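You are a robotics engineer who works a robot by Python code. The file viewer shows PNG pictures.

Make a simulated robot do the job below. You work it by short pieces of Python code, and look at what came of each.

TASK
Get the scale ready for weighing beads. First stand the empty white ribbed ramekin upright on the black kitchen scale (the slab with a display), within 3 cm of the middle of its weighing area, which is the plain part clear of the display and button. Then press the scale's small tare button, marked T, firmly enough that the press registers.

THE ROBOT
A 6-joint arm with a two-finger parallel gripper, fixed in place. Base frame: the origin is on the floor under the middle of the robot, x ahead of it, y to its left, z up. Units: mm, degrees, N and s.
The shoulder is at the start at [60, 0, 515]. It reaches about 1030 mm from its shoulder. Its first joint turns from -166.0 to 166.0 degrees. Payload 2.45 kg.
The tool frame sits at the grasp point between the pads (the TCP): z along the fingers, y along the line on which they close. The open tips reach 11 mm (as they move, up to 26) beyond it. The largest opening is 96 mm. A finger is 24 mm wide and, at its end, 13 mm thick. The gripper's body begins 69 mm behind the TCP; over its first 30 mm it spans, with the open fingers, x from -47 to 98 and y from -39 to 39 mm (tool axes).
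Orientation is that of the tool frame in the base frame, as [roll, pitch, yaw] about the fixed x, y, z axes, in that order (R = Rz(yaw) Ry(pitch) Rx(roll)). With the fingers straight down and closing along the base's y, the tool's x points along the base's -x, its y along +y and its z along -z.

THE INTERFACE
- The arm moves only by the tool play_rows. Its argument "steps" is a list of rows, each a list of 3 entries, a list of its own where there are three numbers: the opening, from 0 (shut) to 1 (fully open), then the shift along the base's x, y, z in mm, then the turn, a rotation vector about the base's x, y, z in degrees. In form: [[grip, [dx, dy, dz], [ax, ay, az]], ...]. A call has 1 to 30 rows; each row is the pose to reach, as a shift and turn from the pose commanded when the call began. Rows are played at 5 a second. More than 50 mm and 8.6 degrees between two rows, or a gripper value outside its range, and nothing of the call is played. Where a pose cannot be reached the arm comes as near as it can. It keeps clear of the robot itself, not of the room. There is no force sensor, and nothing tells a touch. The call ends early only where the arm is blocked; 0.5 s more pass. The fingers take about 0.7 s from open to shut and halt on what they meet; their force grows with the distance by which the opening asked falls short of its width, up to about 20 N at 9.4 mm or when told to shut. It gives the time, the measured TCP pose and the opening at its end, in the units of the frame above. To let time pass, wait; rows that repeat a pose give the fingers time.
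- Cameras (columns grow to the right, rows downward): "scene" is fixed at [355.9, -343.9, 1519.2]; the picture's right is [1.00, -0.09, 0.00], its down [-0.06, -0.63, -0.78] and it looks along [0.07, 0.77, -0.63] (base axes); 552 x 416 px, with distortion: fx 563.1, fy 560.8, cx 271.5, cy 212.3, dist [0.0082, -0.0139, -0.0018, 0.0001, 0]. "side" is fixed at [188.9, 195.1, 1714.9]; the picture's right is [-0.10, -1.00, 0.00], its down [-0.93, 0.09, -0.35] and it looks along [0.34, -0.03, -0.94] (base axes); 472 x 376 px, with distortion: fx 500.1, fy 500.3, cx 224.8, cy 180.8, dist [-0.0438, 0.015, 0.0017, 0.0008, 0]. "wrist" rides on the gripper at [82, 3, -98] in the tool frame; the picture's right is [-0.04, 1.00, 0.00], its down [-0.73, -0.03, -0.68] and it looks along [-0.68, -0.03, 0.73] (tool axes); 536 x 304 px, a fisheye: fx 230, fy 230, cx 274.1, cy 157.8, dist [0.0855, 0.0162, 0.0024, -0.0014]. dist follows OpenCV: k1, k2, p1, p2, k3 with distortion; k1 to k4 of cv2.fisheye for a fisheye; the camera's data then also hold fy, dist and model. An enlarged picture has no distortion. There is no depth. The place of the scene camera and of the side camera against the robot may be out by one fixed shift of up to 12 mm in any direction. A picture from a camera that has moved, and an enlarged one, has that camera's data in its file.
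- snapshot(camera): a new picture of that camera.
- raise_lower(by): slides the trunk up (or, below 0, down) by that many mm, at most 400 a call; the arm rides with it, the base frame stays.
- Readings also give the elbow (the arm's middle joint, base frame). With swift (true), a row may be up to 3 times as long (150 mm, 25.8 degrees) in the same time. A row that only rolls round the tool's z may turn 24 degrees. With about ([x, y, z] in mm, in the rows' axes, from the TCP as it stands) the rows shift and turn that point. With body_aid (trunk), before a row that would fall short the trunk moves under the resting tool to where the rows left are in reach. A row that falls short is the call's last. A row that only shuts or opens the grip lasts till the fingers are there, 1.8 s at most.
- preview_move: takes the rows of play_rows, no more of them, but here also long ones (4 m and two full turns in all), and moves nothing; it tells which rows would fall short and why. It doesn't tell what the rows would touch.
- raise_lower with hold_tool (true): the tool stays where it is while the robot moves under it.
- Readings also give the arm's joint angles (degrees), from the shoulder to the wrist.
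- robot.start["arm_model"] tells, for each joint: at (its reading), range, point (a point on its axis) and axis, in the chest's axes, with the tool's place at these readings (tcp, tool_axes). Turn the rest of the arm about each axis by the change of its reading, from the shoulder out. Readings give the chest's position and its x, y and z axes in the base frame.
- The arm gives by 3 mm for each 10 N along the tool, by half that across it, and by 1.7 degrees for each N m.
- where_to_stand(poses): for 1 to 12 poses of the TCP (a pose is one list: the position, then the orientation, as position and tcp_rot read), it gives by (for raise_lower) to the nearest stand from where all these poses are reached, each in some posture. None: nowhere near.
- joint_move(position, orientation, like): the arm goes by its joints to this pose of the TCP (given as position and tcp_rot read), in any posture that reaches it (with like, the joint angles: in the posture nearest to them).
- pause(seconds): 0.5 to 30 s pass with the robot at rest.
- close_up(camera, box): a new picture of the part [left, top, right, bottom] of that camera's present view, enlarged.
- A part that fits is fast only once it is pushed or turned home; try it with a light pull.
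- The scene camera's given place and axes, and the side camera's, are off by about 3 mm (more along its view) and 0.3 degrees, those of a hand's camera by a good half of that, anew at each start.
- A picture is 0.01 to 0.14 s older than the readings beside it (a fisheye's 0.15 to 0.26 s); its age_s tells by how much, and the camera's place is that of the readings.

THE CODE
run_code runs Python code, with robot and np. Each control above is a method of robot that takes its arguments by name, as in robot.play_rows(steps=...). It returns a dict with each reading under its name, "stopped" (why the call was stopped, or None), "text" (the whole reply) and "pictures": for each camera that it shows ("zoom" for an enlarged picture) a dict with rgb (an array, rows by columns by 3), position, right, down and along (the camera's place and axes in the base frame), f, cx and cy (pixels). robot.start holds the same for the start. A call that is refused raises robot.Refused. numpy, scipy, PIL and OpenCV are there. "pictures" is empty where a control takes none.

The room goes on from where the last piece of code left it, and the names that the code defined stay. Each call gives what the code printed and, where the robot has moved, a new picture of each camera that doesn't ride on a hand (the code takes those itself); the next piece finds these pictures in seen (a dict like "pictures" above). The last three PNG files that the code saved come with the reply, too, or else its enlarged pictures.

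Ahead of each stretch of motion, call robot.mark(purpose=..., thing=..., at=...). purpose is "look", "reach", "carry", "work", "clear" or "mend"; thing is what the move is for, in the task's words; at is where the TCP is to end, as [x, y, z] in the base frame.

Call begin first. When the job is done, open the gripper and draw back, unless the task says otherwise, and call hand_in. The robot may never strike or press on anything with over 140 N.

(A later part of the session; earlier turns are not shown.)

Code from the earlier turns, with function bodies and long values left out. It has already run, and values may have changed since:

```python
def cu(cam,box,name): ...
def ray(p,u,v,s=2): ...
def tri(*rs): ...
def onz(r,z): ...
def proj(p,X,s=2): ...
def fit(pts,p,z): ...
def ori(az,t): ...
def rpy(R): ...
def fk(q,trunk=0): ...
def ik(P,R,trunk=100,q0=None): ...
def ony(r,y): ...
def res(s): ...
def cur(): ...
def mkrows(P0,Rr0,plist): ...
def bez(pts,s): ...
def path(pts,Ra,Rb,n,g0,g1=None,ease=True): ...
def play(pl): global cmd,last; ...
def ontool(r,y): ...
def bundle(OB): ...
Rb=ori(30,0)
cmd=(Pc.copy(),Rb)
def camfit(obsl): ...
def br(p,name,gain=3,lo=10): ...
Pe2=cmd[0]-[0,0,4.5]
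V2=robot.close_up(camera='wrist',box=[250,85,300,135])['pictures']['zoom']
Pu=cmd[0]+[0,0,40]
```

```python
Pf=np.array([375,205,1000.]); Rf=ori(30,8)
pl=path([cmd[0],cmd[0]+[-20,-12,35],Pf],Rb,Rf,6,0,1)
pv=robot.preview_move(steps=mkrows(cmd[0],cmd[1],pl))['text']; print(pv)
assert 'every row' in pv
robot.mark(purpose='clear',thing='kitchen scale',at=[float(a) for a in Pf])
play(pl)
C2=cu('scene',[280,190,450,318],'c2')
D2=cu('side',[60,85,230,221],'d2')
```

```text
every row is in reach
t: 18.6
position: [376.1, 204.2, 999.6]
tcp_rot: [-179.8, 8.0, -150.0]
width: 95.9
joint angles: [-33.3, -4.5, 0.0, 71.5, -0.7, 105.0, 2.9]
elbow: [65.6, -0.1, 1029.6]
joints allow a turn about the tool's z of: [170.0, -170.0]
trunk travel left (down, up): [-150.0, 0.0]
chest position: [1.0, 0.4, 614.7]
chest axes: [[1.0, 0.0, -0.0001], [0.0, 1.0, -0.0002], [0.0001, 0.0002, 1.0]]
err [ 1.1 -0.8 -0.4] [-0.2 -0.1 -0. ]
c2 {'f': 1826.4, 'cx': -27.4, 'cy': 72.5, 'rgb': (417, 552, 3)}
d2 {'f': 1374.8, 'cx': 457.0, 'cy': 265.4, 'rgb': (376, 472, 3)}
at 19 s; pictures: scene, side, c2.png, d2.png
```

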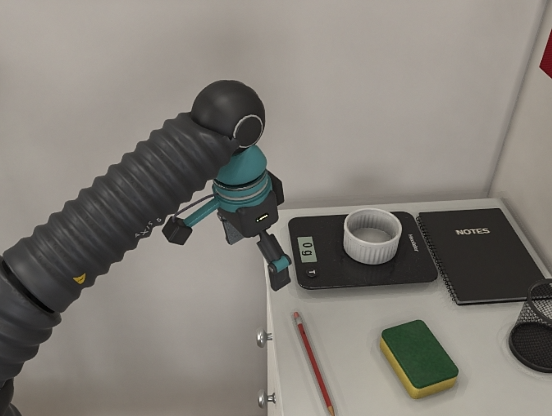

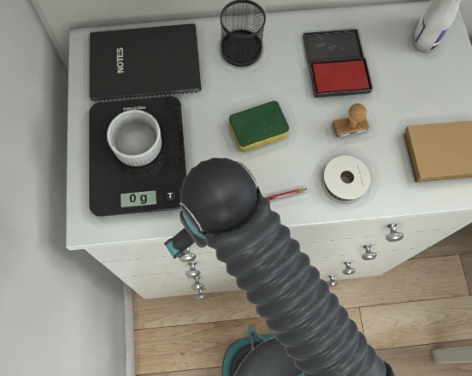

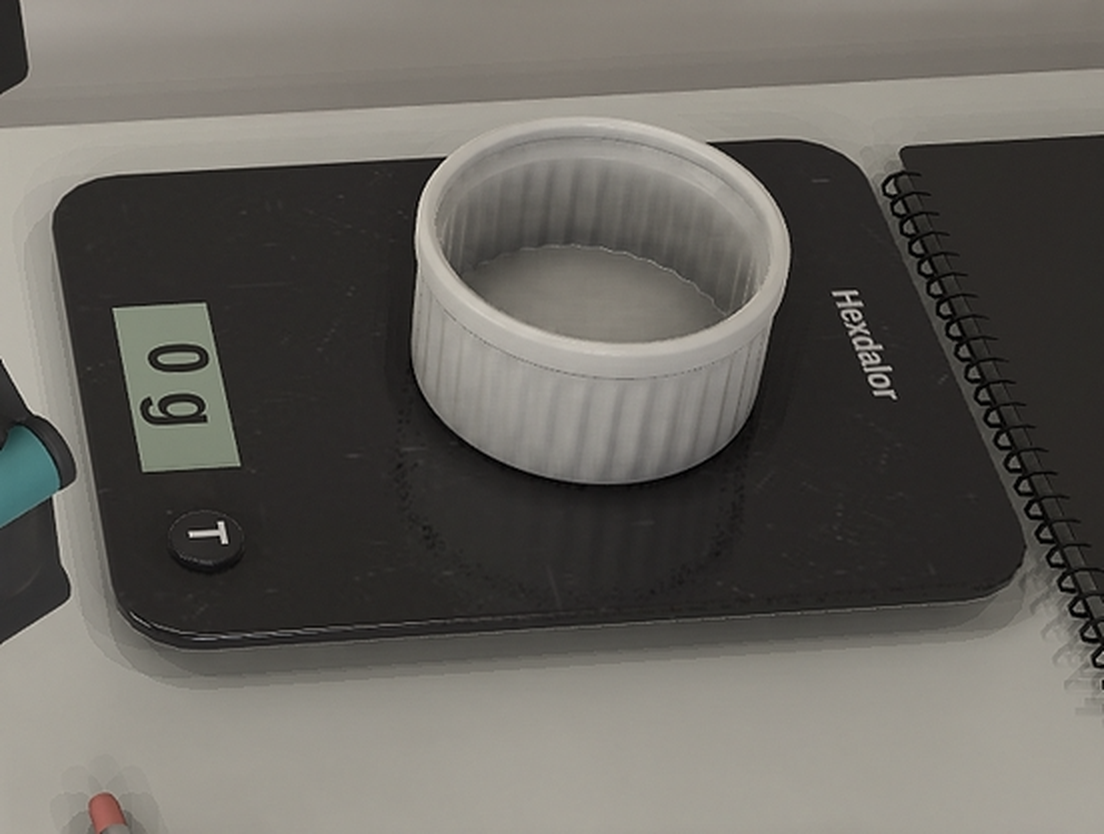

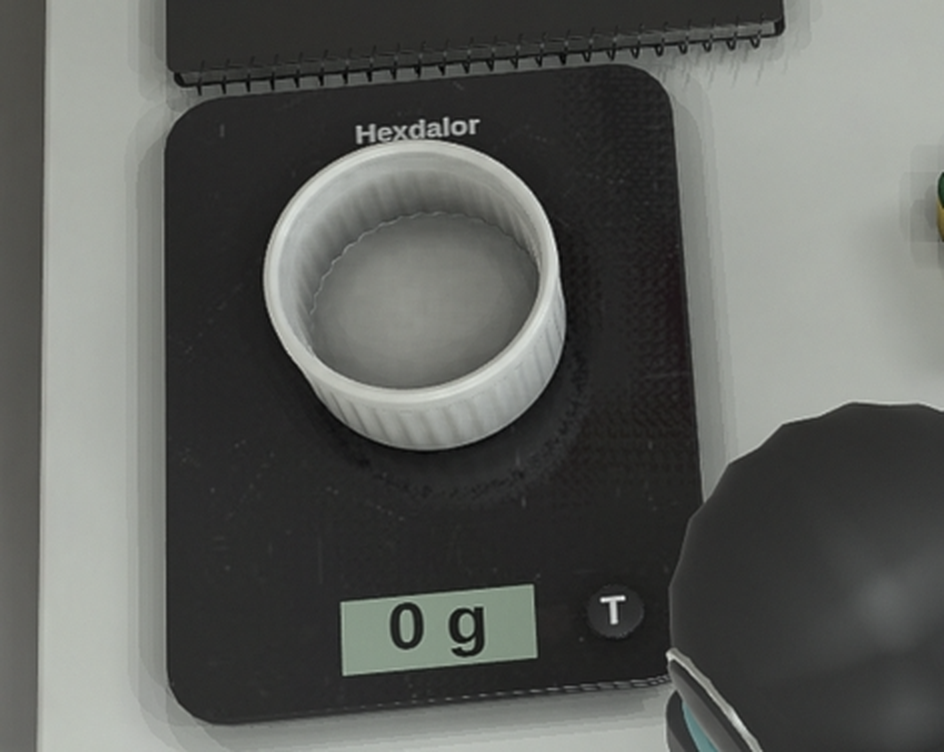

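```python
c1=fit([(264,280),(285,205),(340,157),(415,139),(490,158),(542,210),(559,270)],D2,943.5)[0]
c2=fit([(415,235),(435,175),(500,130),(580,117),(670,131),(750,177),(790,250)],C2,943.5)[0]
mid=np.array([(483.4+666)/2,316.3])
print(c1,c2,'offsets',c1[:2]-mid,c2[:2]-mid)
```

```text
[572.7 314.3  45.6] [575.2 314.3  45. ] offsets [-2. -2.] [ 0.5 -2. ]
at 19 s; pictures: none, as the robot has not moved
```

Request:
hand_in()

```text
Handed in.
```

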